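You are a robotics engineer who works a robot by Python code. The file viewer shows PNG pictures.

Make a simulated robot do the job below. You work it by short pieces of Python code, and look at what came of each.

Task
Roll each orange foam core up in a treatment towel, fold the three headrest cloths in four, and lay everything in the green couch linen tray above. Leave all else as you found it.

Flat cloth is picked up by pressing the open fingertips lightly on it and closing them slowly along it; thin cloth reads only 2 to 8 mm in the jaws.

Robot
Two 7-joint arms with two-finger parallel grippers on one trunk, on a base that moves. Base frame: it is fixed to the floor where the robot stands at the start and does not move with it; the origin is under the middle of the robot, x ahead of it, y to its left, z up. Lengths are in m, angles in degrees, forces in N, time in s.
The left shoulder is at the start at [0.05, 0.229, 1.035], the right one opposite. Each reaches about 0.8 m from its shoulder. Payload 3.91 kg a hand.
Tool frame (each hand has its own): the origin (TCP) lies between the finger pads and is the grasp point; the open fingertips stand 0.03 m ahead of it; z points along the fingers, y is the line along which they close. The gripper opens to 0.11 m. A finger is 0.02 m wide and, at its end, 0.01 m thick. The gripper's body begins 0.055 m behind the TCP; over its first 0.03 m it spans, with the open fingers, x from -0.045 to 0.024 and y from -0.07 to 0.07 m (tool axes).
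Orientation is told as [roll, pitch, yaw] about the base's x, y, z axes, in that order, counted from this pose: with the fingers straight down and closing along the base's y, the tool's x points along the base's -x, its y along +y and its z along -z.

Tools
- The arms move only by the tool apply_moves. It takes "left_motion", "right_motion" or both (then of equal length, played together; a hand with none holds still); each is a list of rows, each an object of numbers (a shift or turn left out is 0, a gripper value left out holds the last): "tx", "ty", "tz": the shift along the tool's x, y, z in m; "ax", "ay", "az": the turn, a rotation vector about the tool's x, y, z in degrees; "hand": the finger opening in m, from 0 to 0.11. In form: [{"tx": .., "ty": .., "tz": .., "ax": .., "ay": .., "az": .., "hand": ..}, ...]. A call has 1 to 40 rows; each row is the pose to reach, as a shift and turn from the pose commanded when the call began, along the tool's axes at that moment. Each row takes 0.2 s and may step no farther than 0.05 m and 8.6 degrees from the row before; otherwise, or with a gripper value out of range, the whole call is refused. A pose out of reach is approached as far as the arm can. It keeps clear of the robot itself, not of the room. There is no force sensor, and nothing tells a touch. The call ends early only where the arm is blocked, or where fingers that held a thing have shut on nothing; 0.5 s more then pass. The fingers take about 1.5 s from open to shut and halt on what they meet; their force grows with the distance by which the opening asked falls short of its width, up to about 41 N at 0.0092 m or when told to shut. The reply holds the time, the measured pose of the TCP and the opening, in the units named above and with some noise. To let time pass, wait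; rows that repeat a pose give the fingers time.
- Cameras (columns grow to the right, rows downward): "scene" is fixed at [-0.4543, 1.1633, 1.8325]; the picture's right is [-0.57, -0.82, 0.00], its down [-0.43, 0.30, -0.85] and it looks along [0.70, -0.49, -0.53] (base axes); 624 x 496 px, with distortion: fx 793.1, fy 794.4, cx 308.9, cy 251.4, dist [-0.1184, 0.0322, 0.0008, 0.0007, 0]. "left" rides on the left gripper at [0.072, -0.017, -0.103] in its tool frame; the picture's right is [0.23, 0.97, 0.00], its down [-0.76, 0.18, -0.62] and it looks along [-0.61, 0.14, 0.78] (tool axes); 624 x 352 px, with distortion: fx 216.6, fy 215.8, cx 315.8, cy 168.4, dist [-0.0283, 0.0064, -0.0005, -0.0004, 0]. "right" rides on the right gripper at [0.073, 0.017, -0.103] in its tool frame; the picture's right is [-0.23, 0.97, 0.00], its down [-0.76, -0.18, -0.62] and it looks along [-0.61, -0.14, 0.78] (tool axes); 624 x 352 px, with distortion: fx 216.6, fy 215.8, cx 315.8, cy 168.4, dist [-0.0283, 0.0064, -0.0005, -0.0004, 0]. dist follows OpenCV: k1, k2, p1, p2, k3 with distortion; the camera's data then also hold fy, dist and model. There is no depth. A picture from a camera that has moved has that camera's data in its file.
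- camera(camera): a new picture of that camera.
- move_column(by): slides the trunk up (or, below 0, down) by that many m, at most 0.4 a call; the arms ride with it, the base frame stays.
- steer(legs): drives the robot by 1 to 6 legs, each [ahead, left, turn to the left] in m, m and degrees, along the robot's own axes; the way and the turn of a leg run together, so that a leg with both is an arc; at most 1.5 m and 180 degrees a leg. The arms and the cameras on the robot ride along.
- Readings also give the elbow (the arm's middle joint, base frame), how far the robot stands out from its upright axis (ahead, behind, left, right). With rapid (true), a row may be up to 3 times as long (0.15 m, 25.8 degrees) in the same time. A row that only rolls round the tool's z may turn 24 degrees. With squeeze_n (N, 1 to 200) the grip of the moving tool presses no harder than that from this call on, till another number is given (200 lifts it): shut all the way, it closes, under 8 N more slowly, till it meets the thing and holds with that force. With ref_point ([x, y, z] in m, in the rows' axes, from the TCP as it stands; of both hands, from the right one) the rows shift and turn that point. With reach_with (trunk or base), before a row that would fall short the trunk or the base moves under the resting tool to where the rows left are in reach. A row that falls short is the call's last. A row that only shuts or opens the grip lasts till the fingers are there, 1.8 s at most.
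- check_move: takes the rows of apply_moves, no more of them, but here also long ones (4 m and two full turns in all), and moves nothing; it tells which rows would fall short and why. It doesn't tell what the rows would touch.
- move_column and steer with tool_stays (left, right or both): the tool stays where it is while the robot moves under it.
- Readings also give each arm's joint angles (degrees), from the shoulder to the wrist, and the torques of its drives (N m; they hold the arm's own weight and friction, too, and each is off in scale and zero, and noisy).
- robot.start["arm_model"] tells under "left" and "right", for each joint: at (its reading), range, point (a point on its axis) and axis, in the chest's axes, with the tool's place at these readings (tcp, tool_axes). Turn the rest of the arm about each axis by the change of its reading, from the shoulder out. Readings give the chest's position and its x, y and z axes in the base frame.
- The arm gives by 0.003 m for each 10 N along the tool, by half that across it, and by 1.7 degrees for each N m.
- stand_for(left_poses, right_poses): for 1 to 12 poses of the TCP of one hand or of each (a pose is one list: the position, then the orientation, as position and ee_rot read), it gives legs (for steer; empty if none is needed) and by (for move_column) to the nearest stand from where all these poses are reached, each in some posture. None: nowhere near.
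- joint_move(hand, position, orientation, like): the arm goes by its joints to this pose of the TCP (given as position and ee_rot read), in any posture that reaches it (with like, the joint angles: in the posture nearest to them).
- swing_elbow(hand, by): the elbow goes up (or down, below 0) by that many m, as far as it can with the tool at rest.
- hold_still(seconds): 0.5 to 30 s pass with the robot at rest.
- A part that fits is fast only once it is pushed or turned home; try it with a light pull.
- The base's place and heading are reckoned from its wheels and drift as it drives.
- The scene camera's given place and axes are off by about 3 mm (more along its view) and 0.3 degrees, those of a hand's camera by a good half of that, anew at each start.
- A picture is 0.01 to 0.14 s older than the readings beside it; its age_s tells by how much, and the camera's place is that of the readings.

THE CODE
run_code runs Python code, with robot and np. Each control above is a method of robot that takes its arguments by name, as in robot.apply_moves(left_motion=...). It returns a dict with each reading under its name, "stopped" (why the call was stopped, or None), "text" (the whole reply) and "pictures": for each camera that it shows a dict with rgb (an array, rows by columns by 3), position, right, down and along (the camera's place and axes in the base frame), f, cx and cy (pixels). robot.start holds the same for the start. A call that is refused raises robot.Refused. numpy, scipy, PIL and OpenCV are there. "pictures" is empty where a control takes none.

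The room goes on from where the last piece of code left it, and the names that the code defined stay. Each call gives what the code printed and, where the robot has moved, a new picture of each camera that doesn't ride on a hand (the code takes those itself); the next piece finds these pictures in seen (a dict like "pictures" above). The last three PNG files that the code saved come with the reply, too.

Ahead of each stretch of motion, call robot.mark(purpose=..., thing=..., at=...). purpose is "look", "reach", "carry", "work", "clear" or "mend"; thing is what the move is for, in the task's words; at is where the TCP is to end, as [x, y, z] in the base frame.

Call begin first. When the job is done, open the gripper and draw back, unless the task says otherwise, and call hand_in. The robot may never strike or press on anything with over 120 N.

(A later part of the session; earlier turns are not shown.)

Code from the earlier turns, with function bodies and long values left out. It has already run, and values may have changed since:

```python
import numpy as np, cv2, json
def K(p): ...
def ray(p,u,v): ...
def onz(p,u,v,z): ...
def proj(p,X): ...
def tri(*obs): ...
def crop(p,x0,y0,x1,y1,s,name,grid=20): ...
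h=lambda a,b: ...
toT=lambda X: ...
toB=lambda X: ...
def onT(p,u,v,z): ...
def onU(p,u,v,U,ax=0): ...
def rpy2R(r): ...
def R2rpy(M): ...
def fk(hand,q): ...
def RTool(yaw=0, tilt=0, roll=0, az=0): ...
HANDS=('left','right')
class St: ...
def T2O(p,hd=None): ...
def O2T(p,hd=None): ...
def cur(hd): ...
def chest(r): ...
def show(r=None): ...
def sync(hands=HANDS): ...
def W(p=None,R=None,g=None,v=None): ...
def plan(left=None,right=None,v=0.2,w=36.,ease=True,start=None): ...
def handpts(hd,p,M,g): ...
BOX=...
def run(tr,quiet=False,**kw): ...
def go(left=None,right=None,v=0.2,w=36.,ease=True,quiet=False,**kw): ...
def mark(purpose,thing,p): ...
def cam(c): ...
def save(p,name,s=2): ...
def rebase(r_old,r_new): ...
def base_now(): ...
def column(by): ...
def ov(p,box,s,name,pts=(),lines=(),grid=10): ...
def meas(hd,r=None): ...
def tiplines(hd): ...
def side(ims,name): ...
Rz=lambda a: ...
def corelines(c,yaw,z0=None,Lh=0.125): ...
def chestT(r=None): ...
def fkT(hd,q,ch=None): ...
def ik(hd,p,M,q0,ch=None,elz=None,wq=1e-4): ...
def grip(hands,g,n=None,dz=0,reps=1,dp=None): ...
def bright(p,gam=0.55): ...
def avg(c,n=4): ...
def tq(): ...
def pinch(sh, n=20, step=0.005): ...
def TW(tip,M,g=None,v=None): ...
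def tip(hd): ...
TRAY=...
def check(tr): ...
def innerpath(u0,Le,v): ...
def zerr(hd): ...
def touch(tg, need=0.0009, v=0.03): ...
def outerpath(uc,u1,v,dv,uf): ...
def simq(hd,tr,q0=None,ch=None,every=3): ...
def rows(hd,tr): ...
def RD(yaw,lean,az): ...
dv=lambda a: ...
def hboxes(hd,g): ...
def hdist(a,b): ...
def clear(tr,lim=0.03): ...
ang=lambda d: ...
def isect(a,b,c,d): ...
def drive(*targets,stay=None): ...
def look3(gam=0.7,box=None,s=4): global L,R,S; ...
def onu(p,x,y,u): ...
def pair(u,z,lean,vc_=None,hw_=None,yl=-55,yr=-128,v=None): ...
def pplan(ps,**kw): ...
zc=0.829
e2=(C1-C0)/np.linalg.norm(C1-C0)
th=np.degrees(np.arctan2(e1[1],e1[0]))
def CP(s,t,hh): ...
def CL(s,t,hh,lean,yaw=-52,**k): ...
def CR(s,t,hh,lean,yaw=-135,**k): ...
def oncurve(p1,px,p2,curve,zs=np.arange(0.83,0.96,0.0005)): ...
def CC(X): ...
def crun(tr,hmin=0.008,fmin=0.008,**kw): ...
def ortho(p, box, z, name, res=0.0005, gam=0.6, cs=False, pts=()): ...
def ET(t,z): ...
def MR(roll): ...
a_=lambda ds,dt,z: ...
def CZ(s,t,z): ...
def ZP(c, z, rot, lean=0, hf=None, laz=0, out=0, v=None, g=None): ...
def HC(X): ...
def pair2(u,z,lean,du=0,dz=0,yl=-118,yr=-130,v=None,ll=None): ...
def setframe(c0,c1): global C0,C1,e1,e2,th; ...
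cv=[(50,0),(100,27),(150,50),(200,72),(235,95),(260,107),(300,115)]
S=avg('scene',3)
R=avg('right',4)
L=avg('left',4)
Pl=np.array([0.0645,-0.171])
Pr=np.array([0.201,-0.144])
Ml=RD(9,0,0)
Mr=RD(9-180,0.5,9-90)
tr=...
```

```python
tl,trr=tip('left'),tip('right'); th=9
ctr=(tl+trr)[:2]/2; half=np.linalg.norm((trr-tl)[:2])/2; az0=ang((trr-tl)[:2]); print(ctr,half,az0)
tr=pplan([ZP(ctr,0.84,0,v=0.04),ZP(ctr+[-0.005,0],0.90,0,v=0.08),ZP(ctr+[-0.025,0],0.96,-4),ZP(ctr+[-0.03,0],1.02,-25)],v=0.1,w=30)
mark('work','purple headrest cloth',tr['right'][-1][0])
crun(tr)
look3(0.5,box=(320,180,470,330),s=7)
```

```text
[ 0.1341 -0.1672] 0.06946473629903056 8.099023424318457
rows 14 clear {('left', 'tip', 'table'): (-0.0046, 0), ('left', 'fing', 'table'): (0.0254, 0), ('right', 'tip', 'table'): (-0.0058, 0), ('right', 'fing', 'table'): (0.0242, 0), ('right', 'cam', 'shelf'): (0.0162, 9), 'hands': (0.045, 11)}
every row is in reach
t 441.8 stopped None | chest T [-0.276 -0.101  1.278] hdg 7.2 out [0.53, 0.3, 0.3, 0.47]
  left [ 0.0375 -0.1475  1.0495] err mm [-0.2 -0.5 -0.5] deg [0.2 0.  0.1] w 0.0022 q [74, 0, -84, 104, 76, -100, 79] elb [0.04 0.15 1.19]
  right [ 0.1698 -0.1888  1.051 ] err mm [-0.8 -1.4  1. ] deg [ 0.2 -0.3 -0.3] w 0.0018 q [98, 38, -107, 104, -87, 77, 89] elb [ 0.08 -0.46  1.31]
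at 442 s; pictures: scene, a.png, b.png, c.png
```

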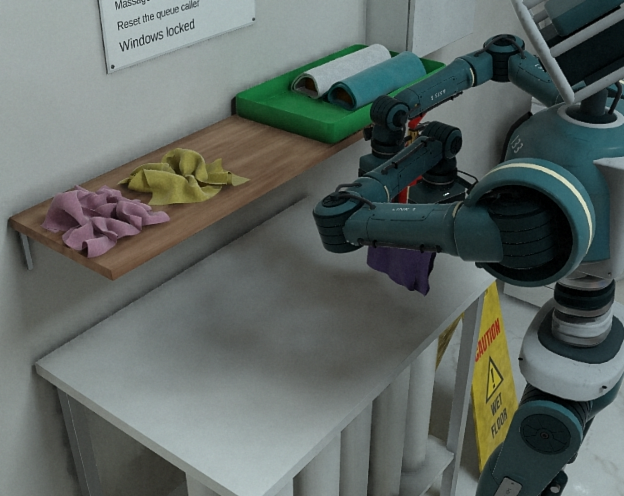

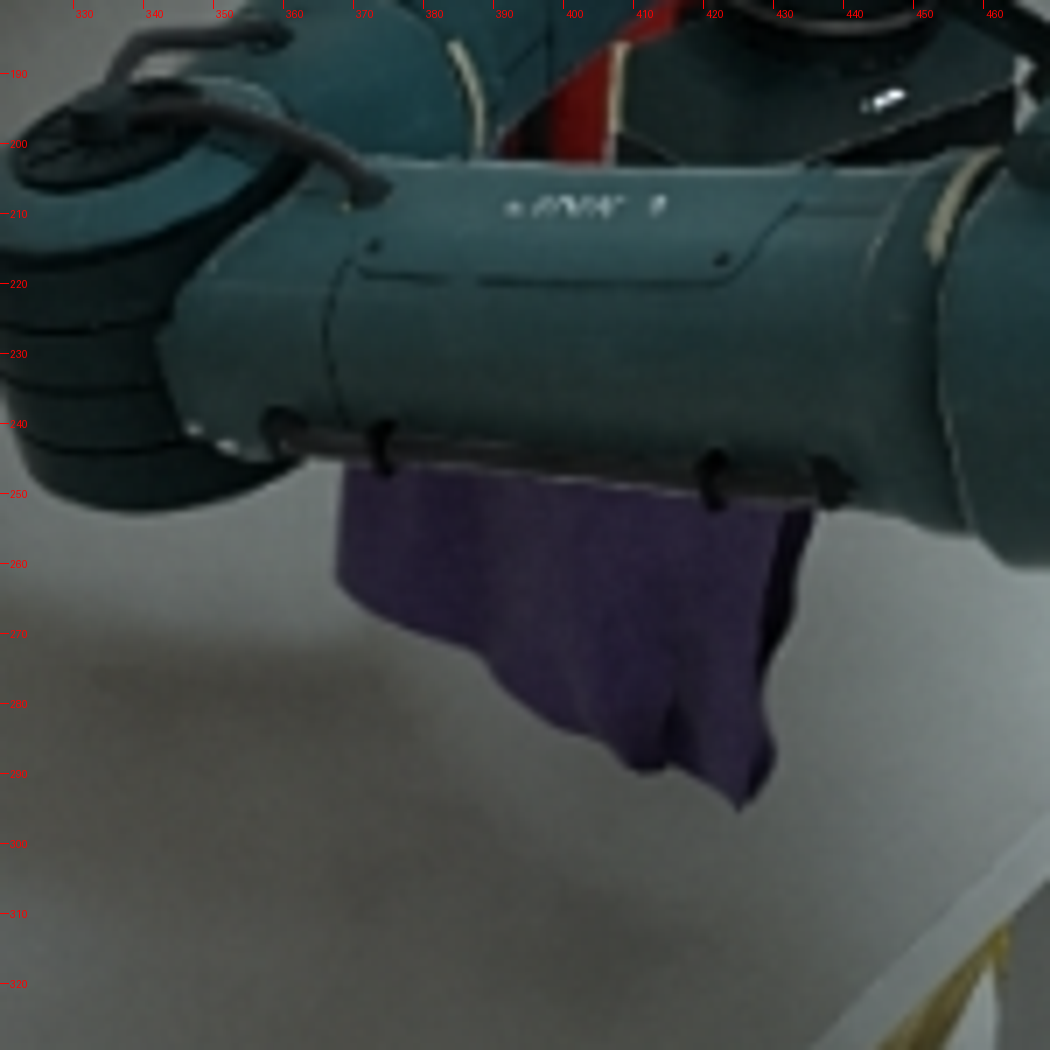

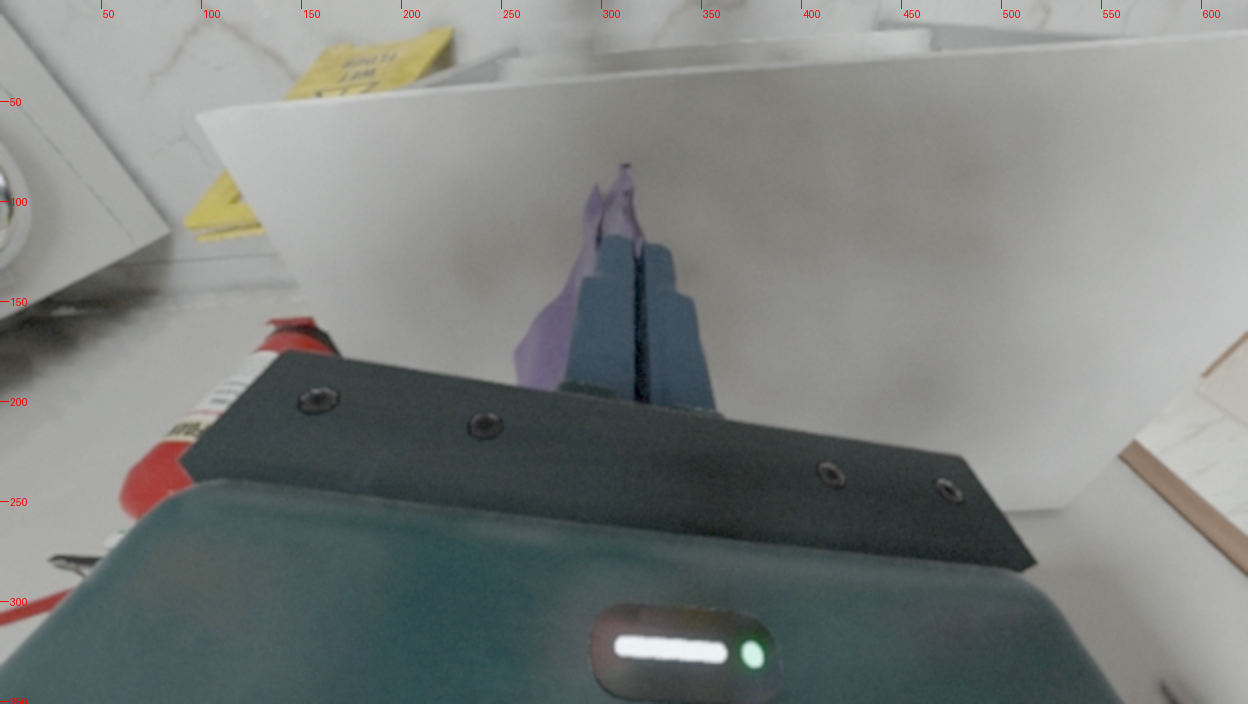

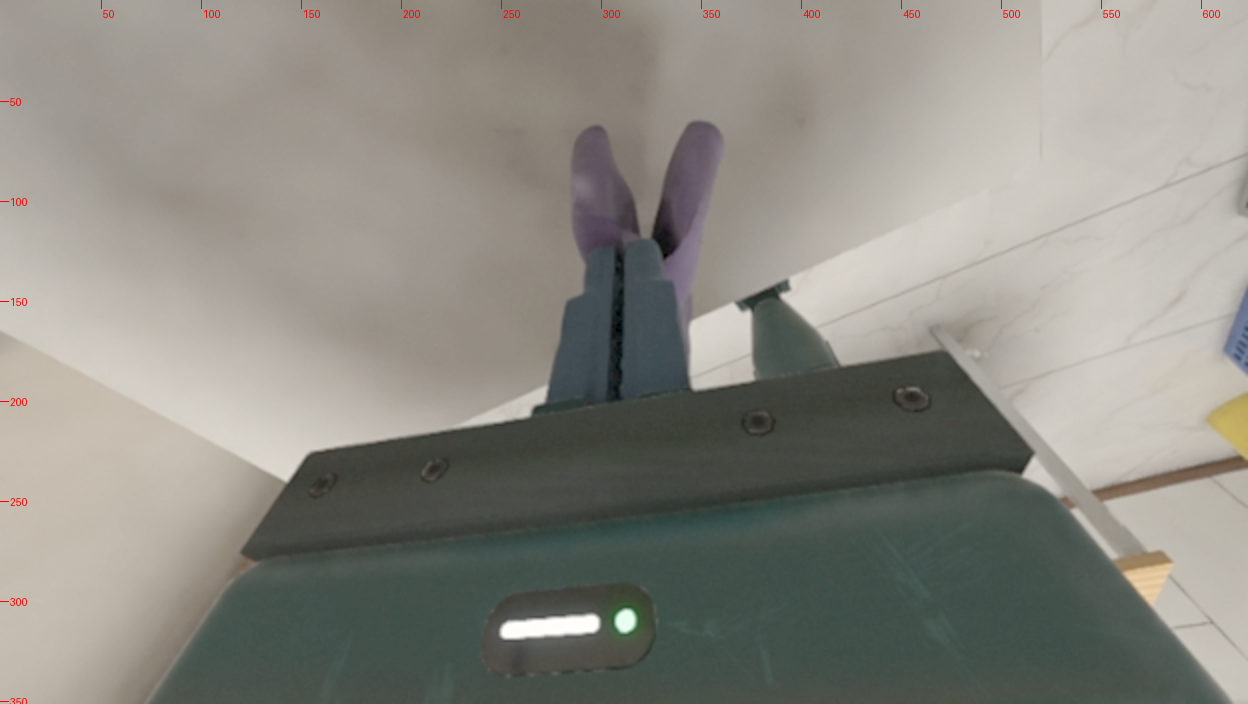

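```python
def chest_at(u,v,hdg,z=1.278): return np.array([u,v,z]),Rz(hdg)
c_,A_=chestT(); print(A_.round(3))
vt=-0.259
def lay_path(uL=0.505,vt=-0.259,z0=1.150,rot=-98.1):
    return [ZP((uL,vt),z0+0.15,rot,60),ZP((uL,vt),z0+0.122,rot,60,v=0.05),ZP((uL-0.03,vt),z0+0.112,rot,55),ZP((uL-0.065,vt),z0+0.095,rot,48),ZP((uL-0.105,vt),z0+0.065,rot,38),ZP((uL-0.133,vt),z0+0.035,rot,28),ZP((uL-0.147,vt),z0+0.012,rot,22)]
for base in [(-0.276,-0.101,-10),(-0.276,-0.101,-13),(-0.276,-0.15,-7)]:
    ch=chest_at(*base); print(base)
    for hd,k in (('left',0),('right',1)):
        q=np.array({'left':[119,8,-88,95,91,-97,5],'right':[126,46,-100,111,-84,80,147]}[hd],float); o=[]
        for w in [ZP((0.2,vt),1.33,-98.1,35),ZP((0.33,vt),1.35,-98.1,48)]+lay_path():
            q,e,pts=ik(hd,w[k]['p'],w[k]['R'],q,ch,wq=3e-4); o.append((q.round(0).astype(int).tolist(),round(e,4)))
        print(' ',hd); [print('    ',x) for x in o]
```

```text
[[ 0.992 -0.126  0.   ]
 [ 0.126  0.992 -0.   ]
 [-0.     0.     1.   ]]
(-0.276, -0.101, -10)
  left
     ([124, 10, -87, 89, 89, -99, -2], 0.0)
     ([122, 8, -95, 72, 74, -86, -15], 0.0)
     ([107, -7, -103, 28, 64, -57, -33], 0.0001)
     ([105, -5, -105, 33, 62, -56, -28], 0.0)
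     ([107, -1, -104, 44, 64, -63, -25], 0.0)
     ([108, 2, -102, 52, 69, -69, -23], 0.0)
     ([108, 4, -100, 57, 75, -75, -24], 0.0)
     ([105, 4, -98, 56, 82, -80, -26], 0.0)
     ([103, 3, -97, 54, 85, -82, -28], 0.0)
  right
     ([129, 39, -97, 100, -85, 80, 141], 0.0)
     ([122, 28, -100, 78, -95, 65, 133], 0.0)
     ([103, -2, -95, 16, -92, 42, 102], 0.0003)
     ([102, 1, -98, 24, -96, 39, 109], 0.0)
     ([105, 9, -101, 40, -98, 45, 119], 0.0)
     ([107, 14, -102, 50, -96, 52, 122], 0.0)
     ([107, 17, -102, 56, -92, 60, 122], 0.0)
     ([106, 16, -102, 55, -87, 68, 119], 0.0)
     ([104, 15, -102, 53, -84, 72, 117], 0.0)
(-0.276, -0.101, -13)
  left
     ([125, 13, -87, 92, 89, -100, 0], 0.0)
     ([122, 12, -96, 76, 74, -87, -14], 0.0)
     ([108, 0, -104, 38, 62, -60, -28], 0.0)
     ([106, 2, -106, 42, 60, -59, -23], 0.0)
     ([108, 5, -104, 50, 63, -65, -21], 0.0)
     ([109, 7, -103, 57, 68, -70, -21], 0.0)
     ([108, 9, -101, 62, 74, -76, -21], 0.0)
     ([106, 9, -98, 61, 81, -81, -23], 0.0)
     ([104, 9, -97, 60, 85, -82, -25], 0.0)
  right
     ([128, 36, -97, 97, -84, 79, 139], 0.0)
     ([121, 24, -99, 75, -94, 64, 132], 0.0)
     ([102, -9, -93, 8, -89, 40, 96], 0.01)
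     ([100, -10, -94, 7, -89, 38, 96], 0.0052)
     ([103, 2, -99, 31, -94, 44, 112], 0.0)
     ([106, 8, -101, 44, -94, 51, 118], 0.0)
     ([106, 11, -101, 51, -90, 60, 119], 0.0)
     ([105, 10, -101, 49, -86, 68, 116], 0.0)
     ([103, 9, -101, 47, -83, 72, 114], 0.0)
(-0.276, -0.15, -7)
  left
     ([124, 16, -86, 95, 89, -98, -4], 0.0)
     ([121, 13, -94, 78, 74, -85, -17], 0.0)
     ([107, -1, -101, 38, 63, -57, -32], 0.0)
     ([106, 0, -103, 41, 60, -56, -27], 0.0)
     ([107, 4, -102, 51, 63, -62, -25], 0.0)
     ([108, 7, -101, 58, 68, -68, -25], 0.0)
     ([107, 8, -99, 62, 74, -74, -25], 0.0)
     ([105, 8, -97, 62, 81, -79, -28], 0.0)
     ([103, 8, -96, 60, 85, -81, -29], 0.0)
  right
     ([130, 36, -97, 102, -85, 82, 148], 0.0)
     ([124, 27, -101, 81, -97, 67, 141], 0.0)
     ([106, 2, -101, 29, -99, 43, 119], 0.0001)
     ([104, 4, -103, 34, -102, 41, 124], 0.0)
     ([107, 10, -104, 46, -102, 46, 129], 0.0)
     ([109, 14, -105, 55, -99, 53, 131], 0.0)
     ([109, 16, -104, 60, -94, 61, 130], 0.0)
     ([107, 16, -103, 59, -88, 69, 127], 0.0)
     ([106, 15, -103, 57, -85, 72, 125], 0.0)
at 442 s; pictures: none, as the robot has not moved
```

```python
mark('carry','purple headrest cloth',(0.26,-0.33,1.36))
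c,hd0=base_now(); drive((c[0],c[1],-9.0))
tl,trr=tip('left'),tip('right'); print(tl,trr,ang((trr-tl)[:2]))
rot_now=ang((trr-tl)[:2])-az0; cn=(tl+trr)[:2]/2
tr=pplan([ZP(cn+[0.045,0.005],1.13,rot_now-24,12),ZP((0.18,-0.262),1.26,-92,28),ZP((0.27,-0.259),1.345,-98.1,44,out=2)],v=0.15,w=32)
simq('left',tr,every=4);simq('right',tr,every=4)
crun(tr)
S=avg('scene',3);R=avg('right',3);L=avg('left',3)
ov(bright(S,0.6),(220,0,500,200),4,'a.png',lines=TRAY);ov(bright(L,0.6),(0,0,624,352),2,'b.png',lines=TRAY,grid=50);ov(bright(R,0.6),(0,0,624,352),2,'c.png',lines=TRAY,grid=50)
```

```text
legs [[0.0, 0.0, -16.228]]
t 443.4 stopped None | chest T [-0.276 -0.101  1.278] hdg -9.1 out [0.53, 0.3, 0.3, 0.47]
  left [ 0.0122 -0.2338  1.0495] err mm [0. 0. 0.] deg [ 0. -0.  0.] w 0.0022 q [74, 0, -84, 104, 76, -100, 79] elb [0.1  0.05 1.19]
  right [ 0.1268 -0.3144  1.0507] err mm [0. 0. 0.] deg [ 0. -0.  0.] w 0.0018 q [98, 38, -107, 104, -87, 77, 89] elb [-0.04 -0.55  1.31]
[ 0.0122 -0.2336  1.0195] [ 0.127  -0.3144  1.0207] -35.12758307490711
   0 [75, 0, -83, 104, 76, -101, 76] 0.0 [0.1  0.05 1.2 ]
   4 [88, 4, -76, 105, 80, -107, 50] 0.0 [0.12 0.07 1.27]
   8 [101, 7, -73, 98, 79, -111, 20] 0.0 [0.11 0.09 1.34]
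   12 [110, 9, -75, 88, 70, -105, -5] 0.0 [0.1  0.1  1.39]
   14 [112, 9, -76, 83, 66, -101, -13] 0.0 [0.09 0.1  1.4 ]
   0 [99, 39, -106, 105, -87, 77, 92] 0.0 [-0.04 -0.55  1.31]
   4 [109, 43, -101, 109, -86, 80, 114] 0.0 [-0.07 -0.56  1.35]
   8 [118, 44, -96, 107, -86, 82, 132] 0.0 [-0.09 -0.57  1.39]
   12 [122, 40, -93, 98, -92, 78, 137] 0.0 [-0.08 -0.55  1.41]
   14 [122, 37, -92, 92, -95, 74, 137] 0.0 [-0.07 -0.54  1.41]
rows 15 clear {'hands': (0.0469, 6)}
every row is in reach
t 447.4 stopped None | chest T [-0.276 -0.101  1.278] hdg -9.1 out [0.6, 0.3, 0.32, 0.46]
  left [ 0.249  -0.189   1.3664] err mm [-0.2 -0.5 -0.2] deg [ 0.2 -0.   0.2] w 0.0022 q [119, 10, -85, 83, 74, -94, -10] elb [0.08 0.11 1.43]
  right [ 0.2487 -0.3296  1.3672] err mm [-0.5 -0.1  0.6] deg [ 0.2 -0.1 -0.1] w 0.0018 q [121, 37, -92, 92, -95, 74, 137] elb [-0.07 -0.54  1.41]
at 448 s; pictures: scene, a.png, b.png, c.png
```

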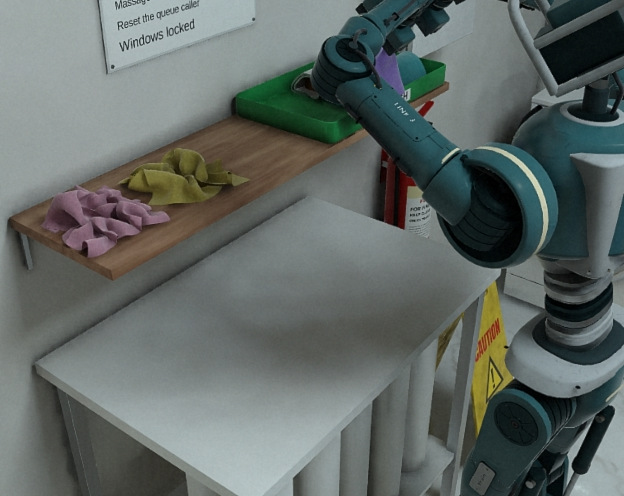

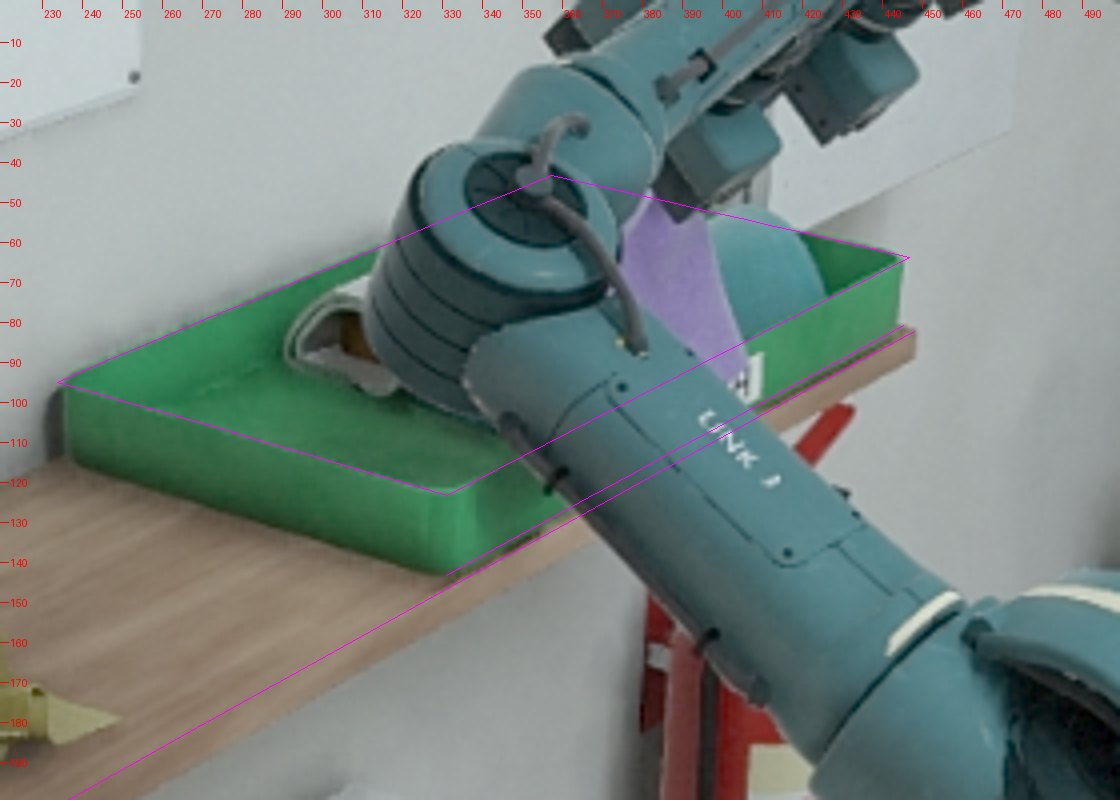

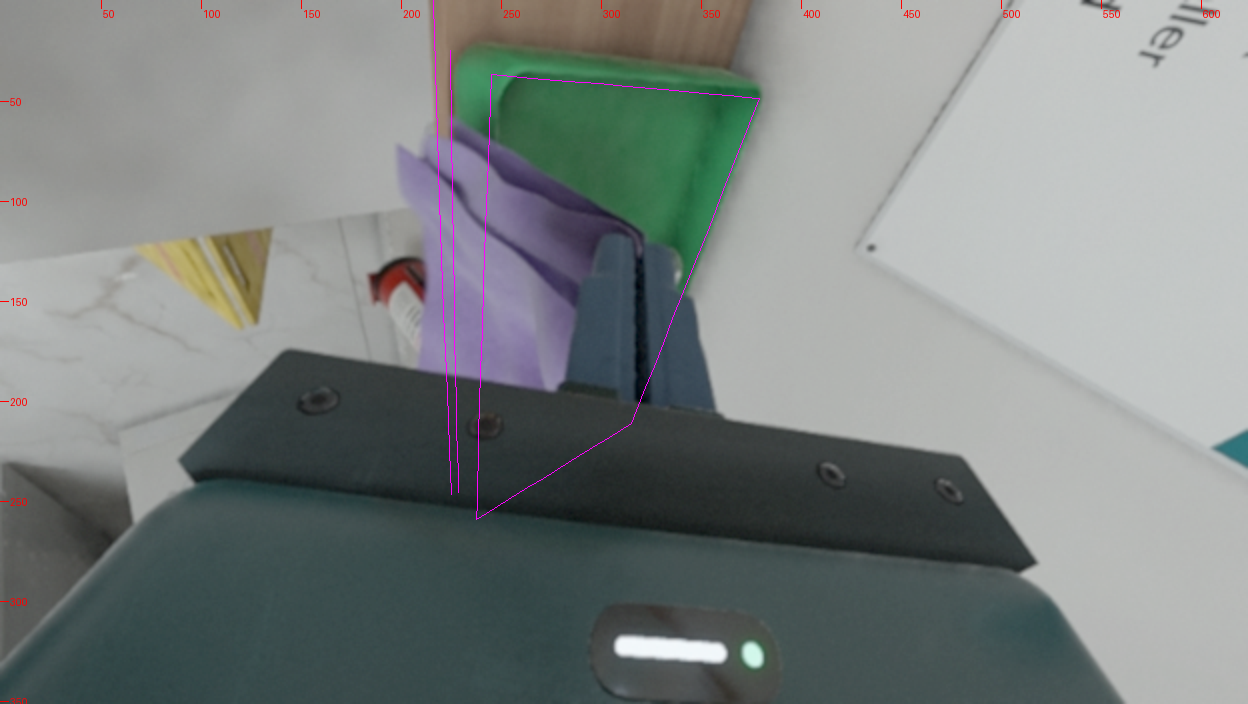

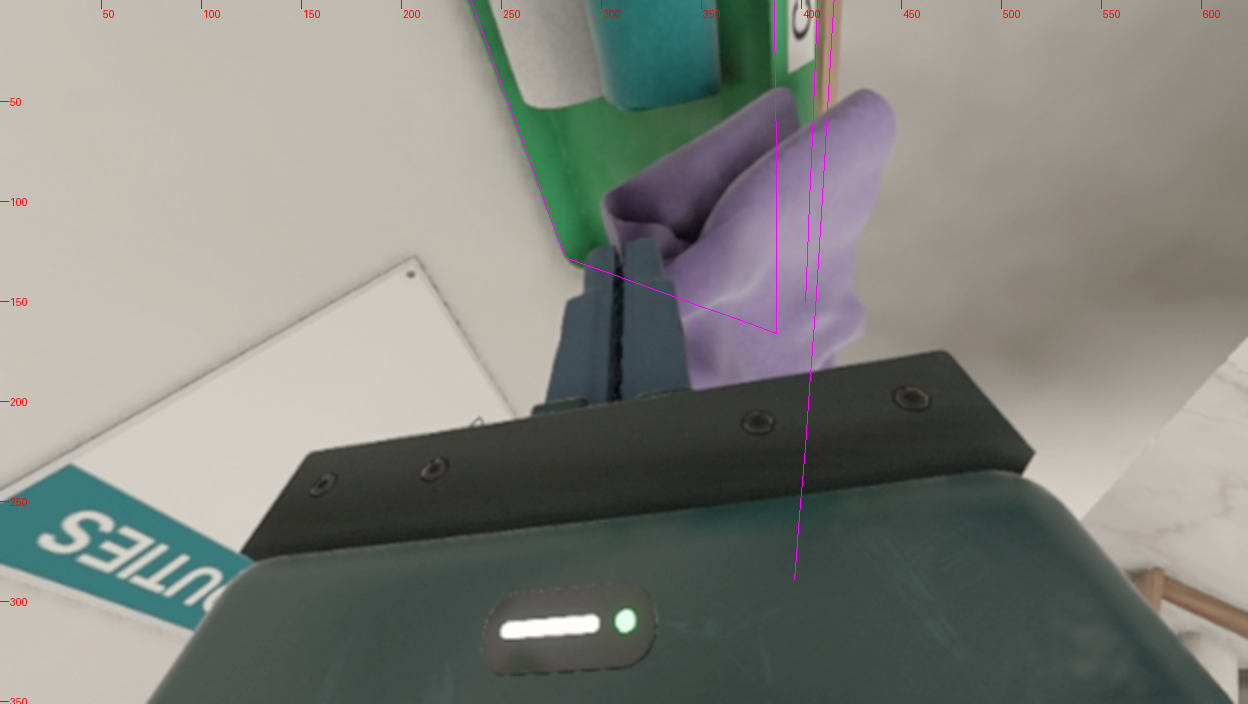

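```python
print(np.round(TRAY[0],3))
print('left rim inner (L cam)',[onz(L,*px,1.197).round(3).tolist() for px in [(268,35.5),(310,39),(360,46)]])
print('front rim inner (L cam)',[onz(L,*px,1.197).round(3).tolist() for px in [(249,55),(248,72)]],'(R cam)',[onz(R,*px,1.197).round(3).tolist() for px in [(384,10),(384,40)]])
for z in (1.16,1.19,1.215): print('roll ends',z,[onz(R,*px,z).round(3).tolist() for px in [(358,46),(335,51),(312,54),(298,49),(265,52)]])
for px in [(389,44),(433,45)]: print('F1 end',[onz(R,*px,z).round(3).tolist() for z in (1.22,1.23,1.24)])
for px in [(198,71),(215,60),(226,59)]: print('open corner',[onz(L,*px,z).round(3).tolist() for z in (1.21,1.22,1.23)])
print(tri((S,406.5,94),(R,440,55)))
```

```text
[[ 0.3   -0.17   1.197]
 [ 0.572 -0.17   1.197]
 [ 0.572 -0.66   1.197]
 [ 0.3   -0.66   1.197]
 [ 0.3   -0.17   1.197]]
left rim inner (L cam) [[0.327, -0.167, 1.197], [0.392, -0.166, 1.197], [0.508, -0.169, 1.197]]
front rim inner (L cam) [[0.305, -0.188, 1.197], [0.305, -0.206, 1.197]] (R cam) [[0.303, -0.374, 1.197], [0.304, -0.348, 1.197]]
roll ends 1.16 [[0.365, -0.332, 1.16], [0.407, -0.326, 1.16], [0.458, -0.322, 1.16], [0.49, -0.33, 1.16], [0.595, -0.326, 1.16]]
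roll ends 1.19 [[0.343, -0.34, 1.19], [0.38, -0.335, 1.19], [0.426, -0.331, 1.19], [0.454, -0.339, 1.19], [0.547, -0.335, 1.19]]
roll ends 1.215 [[0.324, -0.347, 1.215], [0.358, -0.343, 1.215], [0.398, -0.339, 1.215], [0.424, -0.346, 1.215], [0.507, -0.343, 1.215]]
F1 end [[0.285, -0.35, 1.22], [0.279, -0.353, 1.23], [0.274, -0.355, 1.24]]
F1 end [[0.244, -0.348, 1.22], [0.241, -0.351, 1.23], [0.237, -0.354, 1.24]]
open corner [[0.245, -0.199, 1.21], [0.241, -0.195, 1.22], [0.238, -0.191, 1.23]]
open corner [[0.262, -0.189, 1.21], [0.257, -0.185, 1.22], [0.253, -0.182, 1.23]]
open corner [[0.272, -0.188, 1.21], [0.267, -0.184, 1.22], [0.263, -0.181, 1.23]]
(array([ 0.2315, -0.3446,  1.2274]), [0.0038, 0.0038])
at 448 s; pictures: none, as the robot has not moved
```

```python
vt=-0.2465; hf=0.0645; rot=-98.1
tr=pplan([ZP((0.33,vt),1.345,rot,50,hf,out=3),ZP((0.46,vt),1.335,rot,60,hf,out=3),ZP((0.506,vt),1.305,rot,62,hf,out=3),ZP((0.508,vt),1.283,rot,62,hf,out=3,v=0.05)],v=0.11,w=30)
mark('carry','purple headrest cloth',tr['right'][-1][0])
crun(tr)
S=avg('scene',3);R=avg('right',3);L=avg('left',3)
ov(bright(S,0.6),(220,20,420,160),5,'a.png');save(bright(L,0.6),'b.png');save(bright(R,0.6),'c.png')
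```

```text
rows 15 clear {'hands': (0.048, 2)}
every row is in reach
t 451.0 stopped None | chest T [-0.276 -0.101  1.277] hdg -9.1 out [0.83, 0.3, 0.3, 0.3]
  left [ 0.4811 -0.1805  1.297 ] err mm [-0.5 -0.1 -0.1] deg [-0.1  0.  -0.2] w 0.0022 q [103, -2, -96, 38, 54, -55, -29] elb [0.1  0.04 1.35]
  right [ 0.4807 -0.313   1.2973] err mm [-0.8 -0.4  0.2] deg [-0.1 -0.2 -0.2] w 0.0018 q [100, 4, -91, 29, -103, 39, 111] elb [ 0.04 -0.39  1.33]
at 451 s; pictures: scene, a.png, b.png, c.png
```

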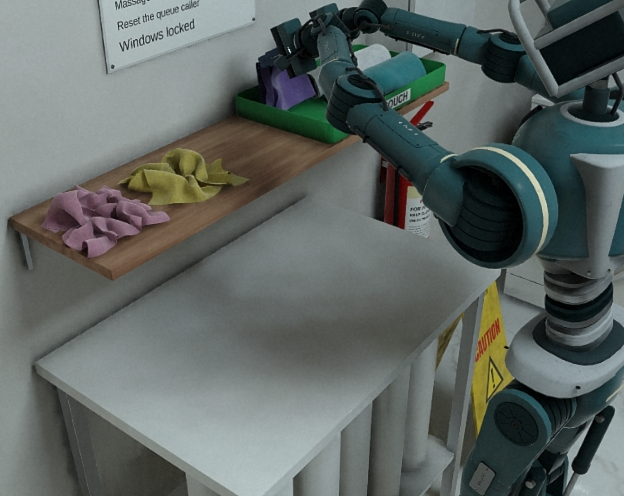

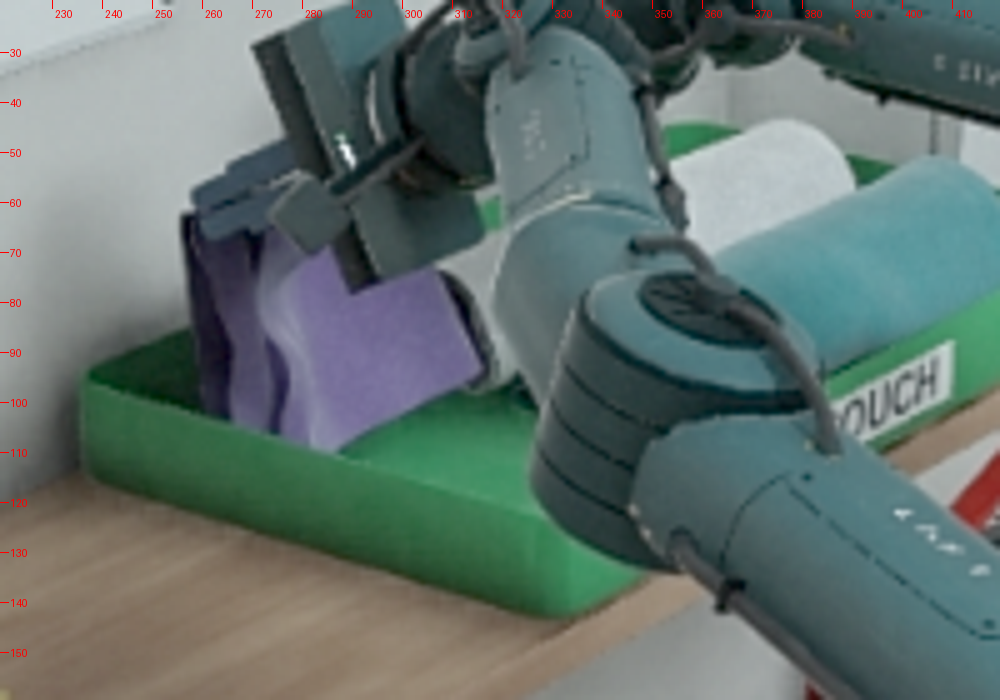

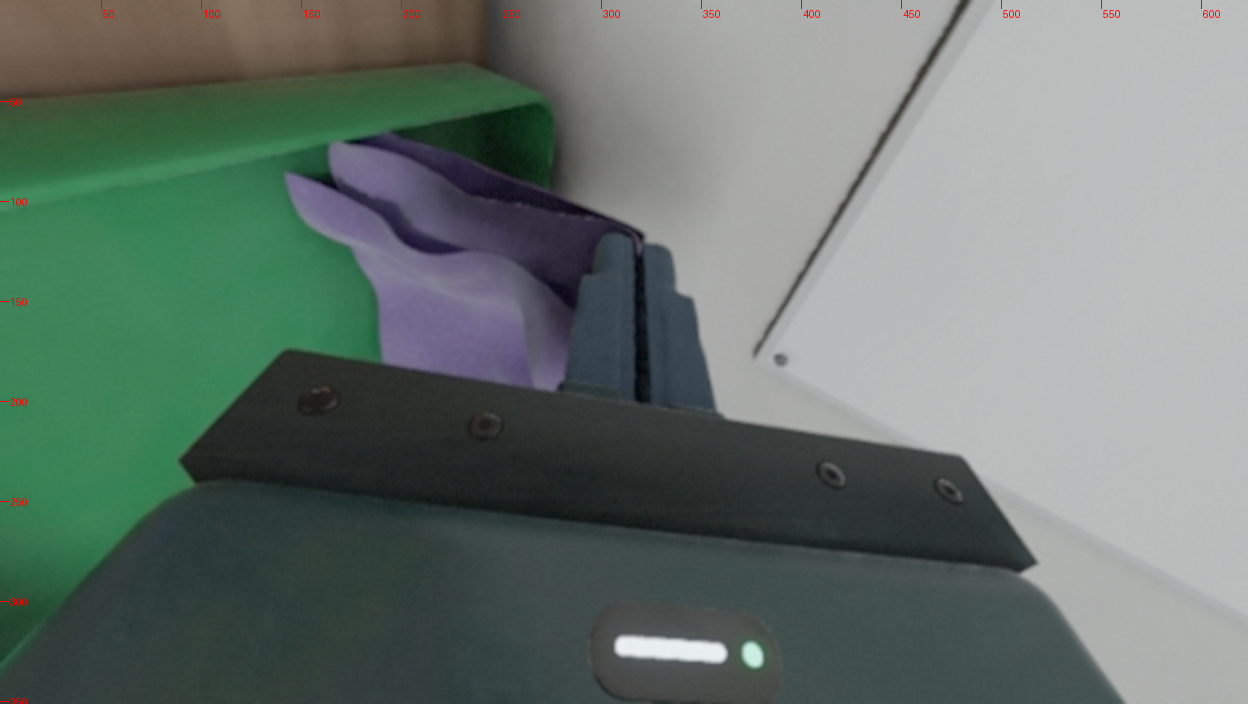

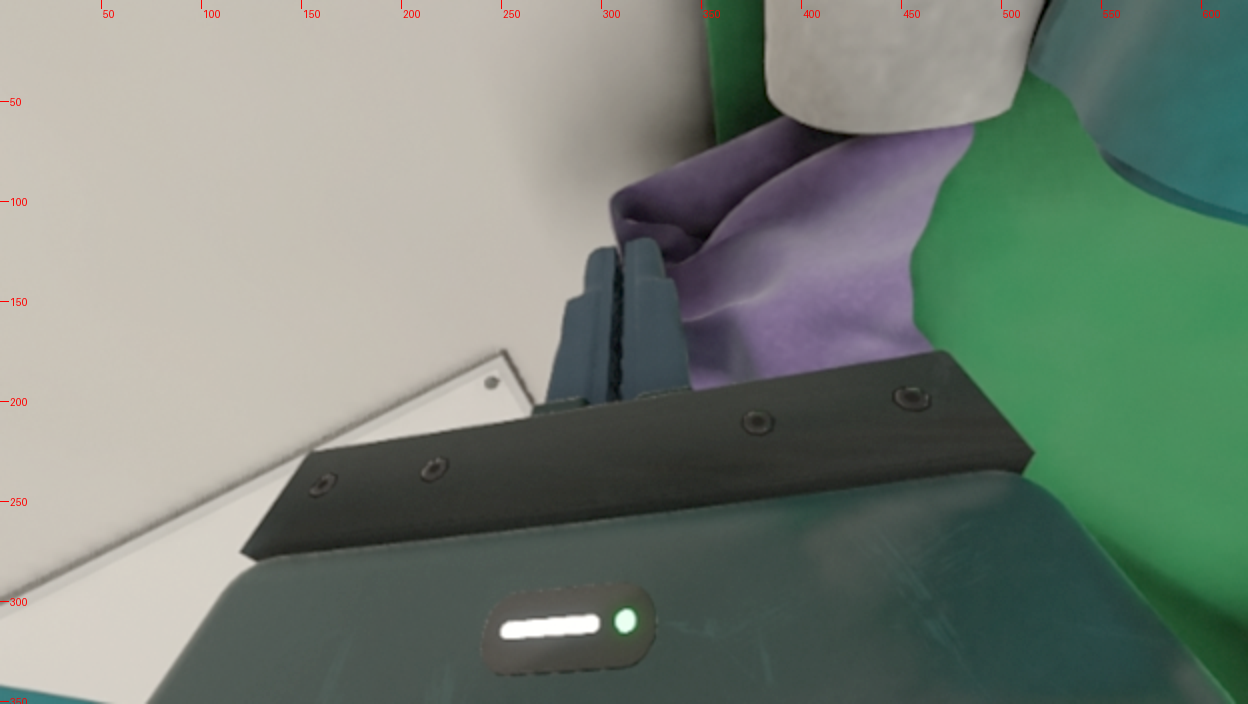

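```python
print(tri((S,316,94),(R,487,63)), onz(L,142,85,1.165).round(3))
P_=[(0.504,1.266,61,0.05),(0.47,1.261,55,None),(0.435,1.248,47,None),(0.40,1.224,38,None),(0.368,1.192,27,None),(0.352,1.164,18,0.05)]
tr=pplan([ZP((u,vt-0.002*i/5),z,rot,ln,hf+0.001*i/5,out=3*(1-i/5),v=v) for i,(u,z,ln,v) in enumerate(P_)],v=0.07,w=22)
BOX['trayL']=([0.298,-0.168,1.15],[0.572,-0.162,1.197]); BOX['shelf']=([0.29,-0.665,1.126],[0.58,0.435,1.149])
mark('carry','purple headrest cloth',tr['right'][-1][0])
crun(tr,fmin=0.002)
S=avg('scene',3);R=avg('right',3);L=avg('left',3)
ov(bright(S,0.6),(220,20,420,160),5,'a.png');save(bright(L,0.6),'b.png');save(bright(R,0.6),'c.png')
```

```text
(array([ 0.4639, -0.3319,  1.1766]), [0.0017, 0.0017]) [ 0.466 -0.186  1.165]
rows 16 clear {('left', 'tip', 'trayL'): (0.0047, 12), ('left', 'fing', 'trayL'): (0.0028, 15), ('left', 'tip', 'shelf'): (0.0119, 15), ('left', 'fing', 'trayF'): (0.0223, 15), ('right', 'tip', 'shelf'): (0.0119, 15), ('right', 'fing', 'trayF'): (0.0223, 15), 'hands': (0.041, 15)}
every row is in reach
t 454.8 stopped None | chest T [-0.276 -0.101  1.278] hdg -9.1 out [0.7, 0.3, 0.3, 0.35]
  left [ 0.3424 -0.1826  1.1922] err mm [-0.3  0.4 -0.3] deg [0.1 0.2 0.2] w 0.0022 q [99, 2, -87, 50, 80, -89, -32] elb [0.11 0.06 1.33]
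  right [ 0.3418 -0.3139  1.1926] err mm [-0.9  0.1  0.1] deg [-0.1  0.1  0.2] w 0.0018 q [102, 13, -96, 50, -88, 80, 117] elb [ 0.02 -0.43  1.34]
at 455 s; pictures: scene, a.png, b.png, c.png
```

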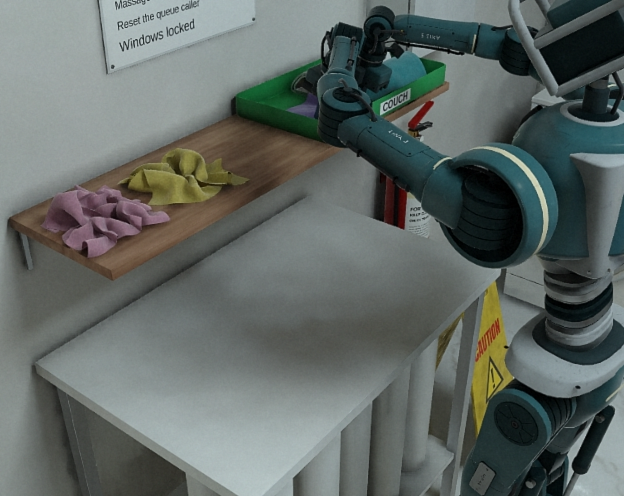

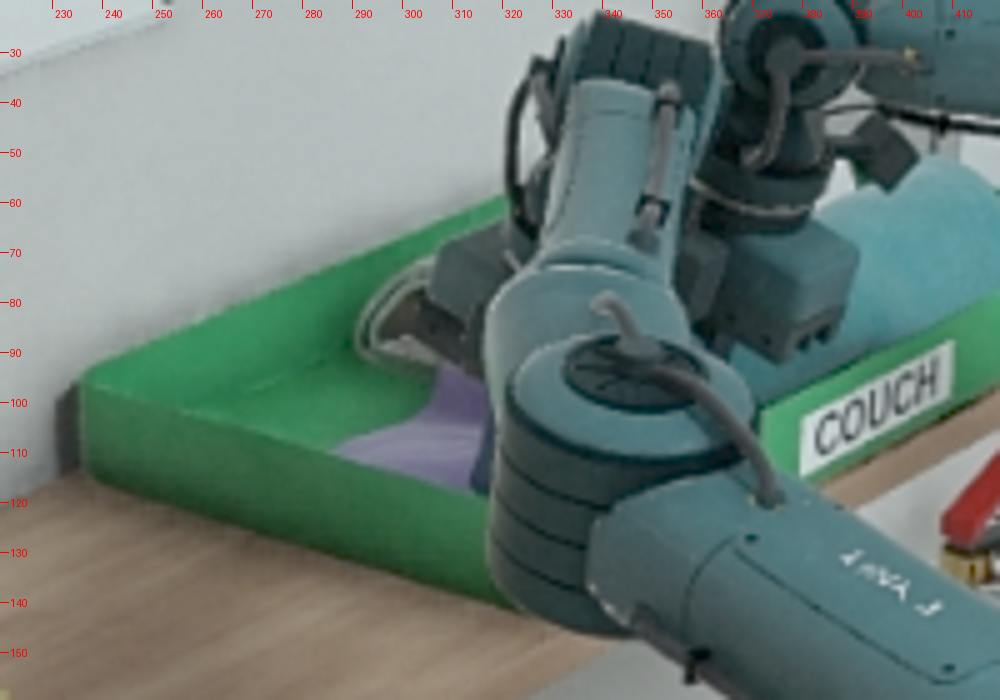

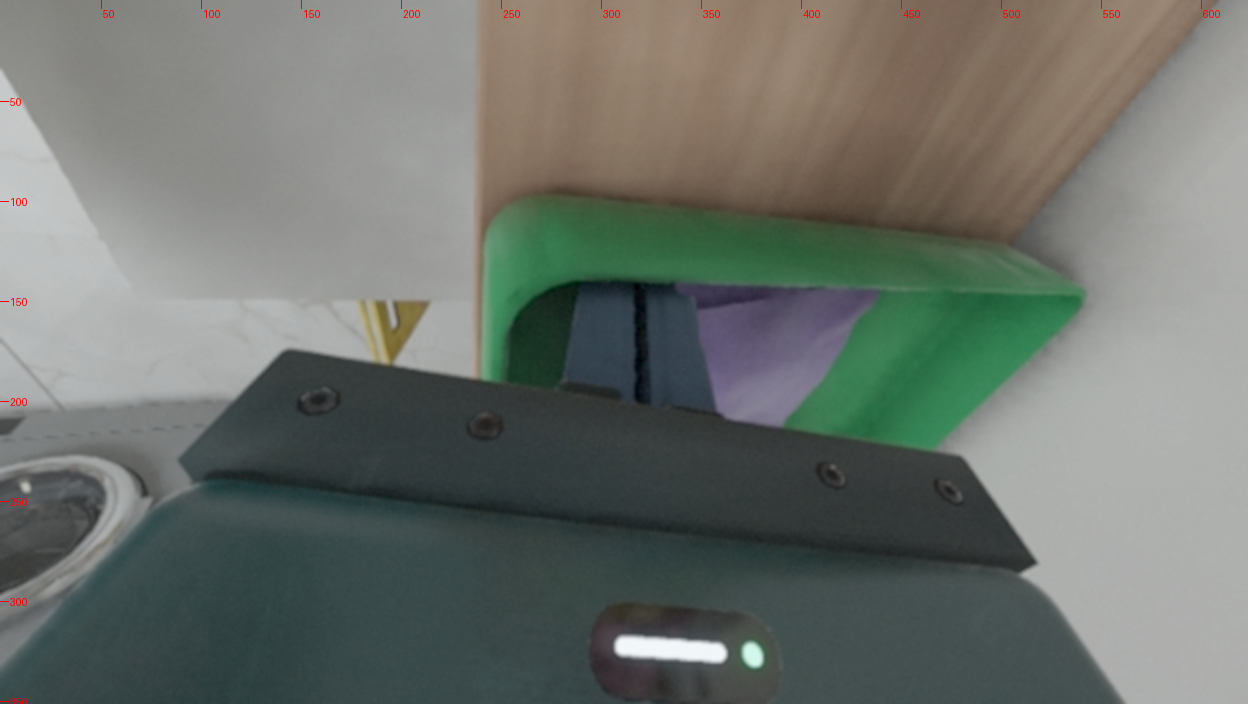

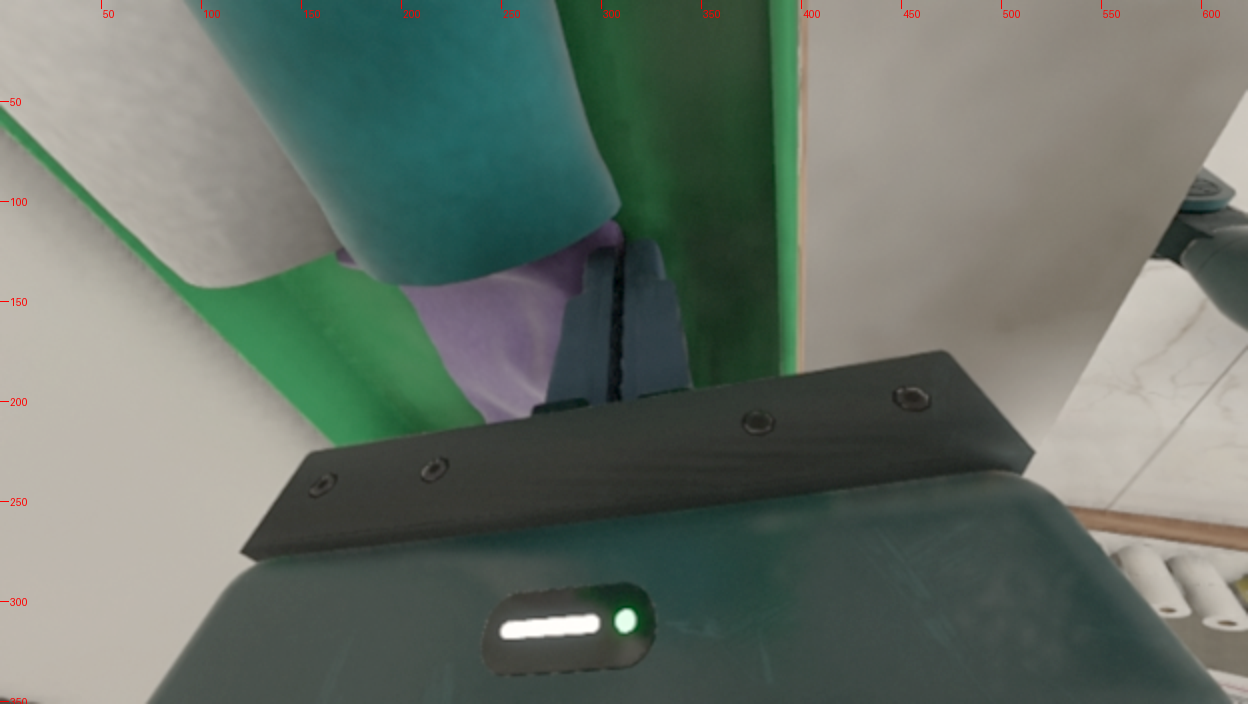

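```python
vt2=vt-0.002; hf2=hf+0.001
tr=pplan([ZP((0.347,vt2),1.165,rot,18,hf2,g=0.016),ZP((0.338,vt2),1.205,rot,16,hf2,g=0.02,v=0.07),ZP((0.34,vt2+0.02),1.275,rot,22,hf2+0.02,g=0.028)],v=0.12,w=30)
mark('clear','purple headrest cloth',tr['right'][-1][0])
crun(tr,fmin=0.002)
S=avg('scene',3);R=avg('right',3);L=avg('left',3)
ov(bright(S,0.6),(220,40,400,160),6,'a.png');ortho(L,(0.28,0.58,-0.40,-0.12),1.156,'b.png',res=0.0004,gam=0.6);ortho(R,(0.28,0.58,-0.40,-0.12),1.156,'c.png',res=0.0004,gam=0.6)
```

```text
rows 9 clear {('left', 'tip', 'shelf'): (0.011, 0), ('left', 'tip', 'trayL'): (0.0047, 1), ('left', 'fing', 'trayF'): (0.0044, 2), ('left', 'fing', 'trayL'): (0.0032, 0), ('left', 'tip', 'trayF'): (0.0145, 4), ('right', 'tip', 'shelf'): (0.011, 0), ('right', 'fing', 'trayF'): (0.0044, 2), ('right', 'tip', 'trayF'): (0.0145, 4), 'hands': (0.041, 0)}
every row is in reach
t 457.3 stopped None | chest T [-0.276 -0.101  1.278] hdg -9.1 out [0.68, 0.3, 0.32, 0.35]
  left [ 0.3282 -0.1429  1.3031] err mm [-0.5  0.1  0.3] deg [0.  0.1 0.2] w 0.027 q [109, 8, -84, 57, 82, -96, -32] elb [0.1  0.1  1.38]
  right [ 0.3282 -0.3144  1.3033] err mm [-0.5 -0.4  0.5] deg [0.  0.2 0.2] w 0.027 q [112, 13, -92, 49, -86, 86, 116] elb [ 0.01 -0.43  1.39]
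at 457 s; pictures: scene, a.png, b.png, c.png
```

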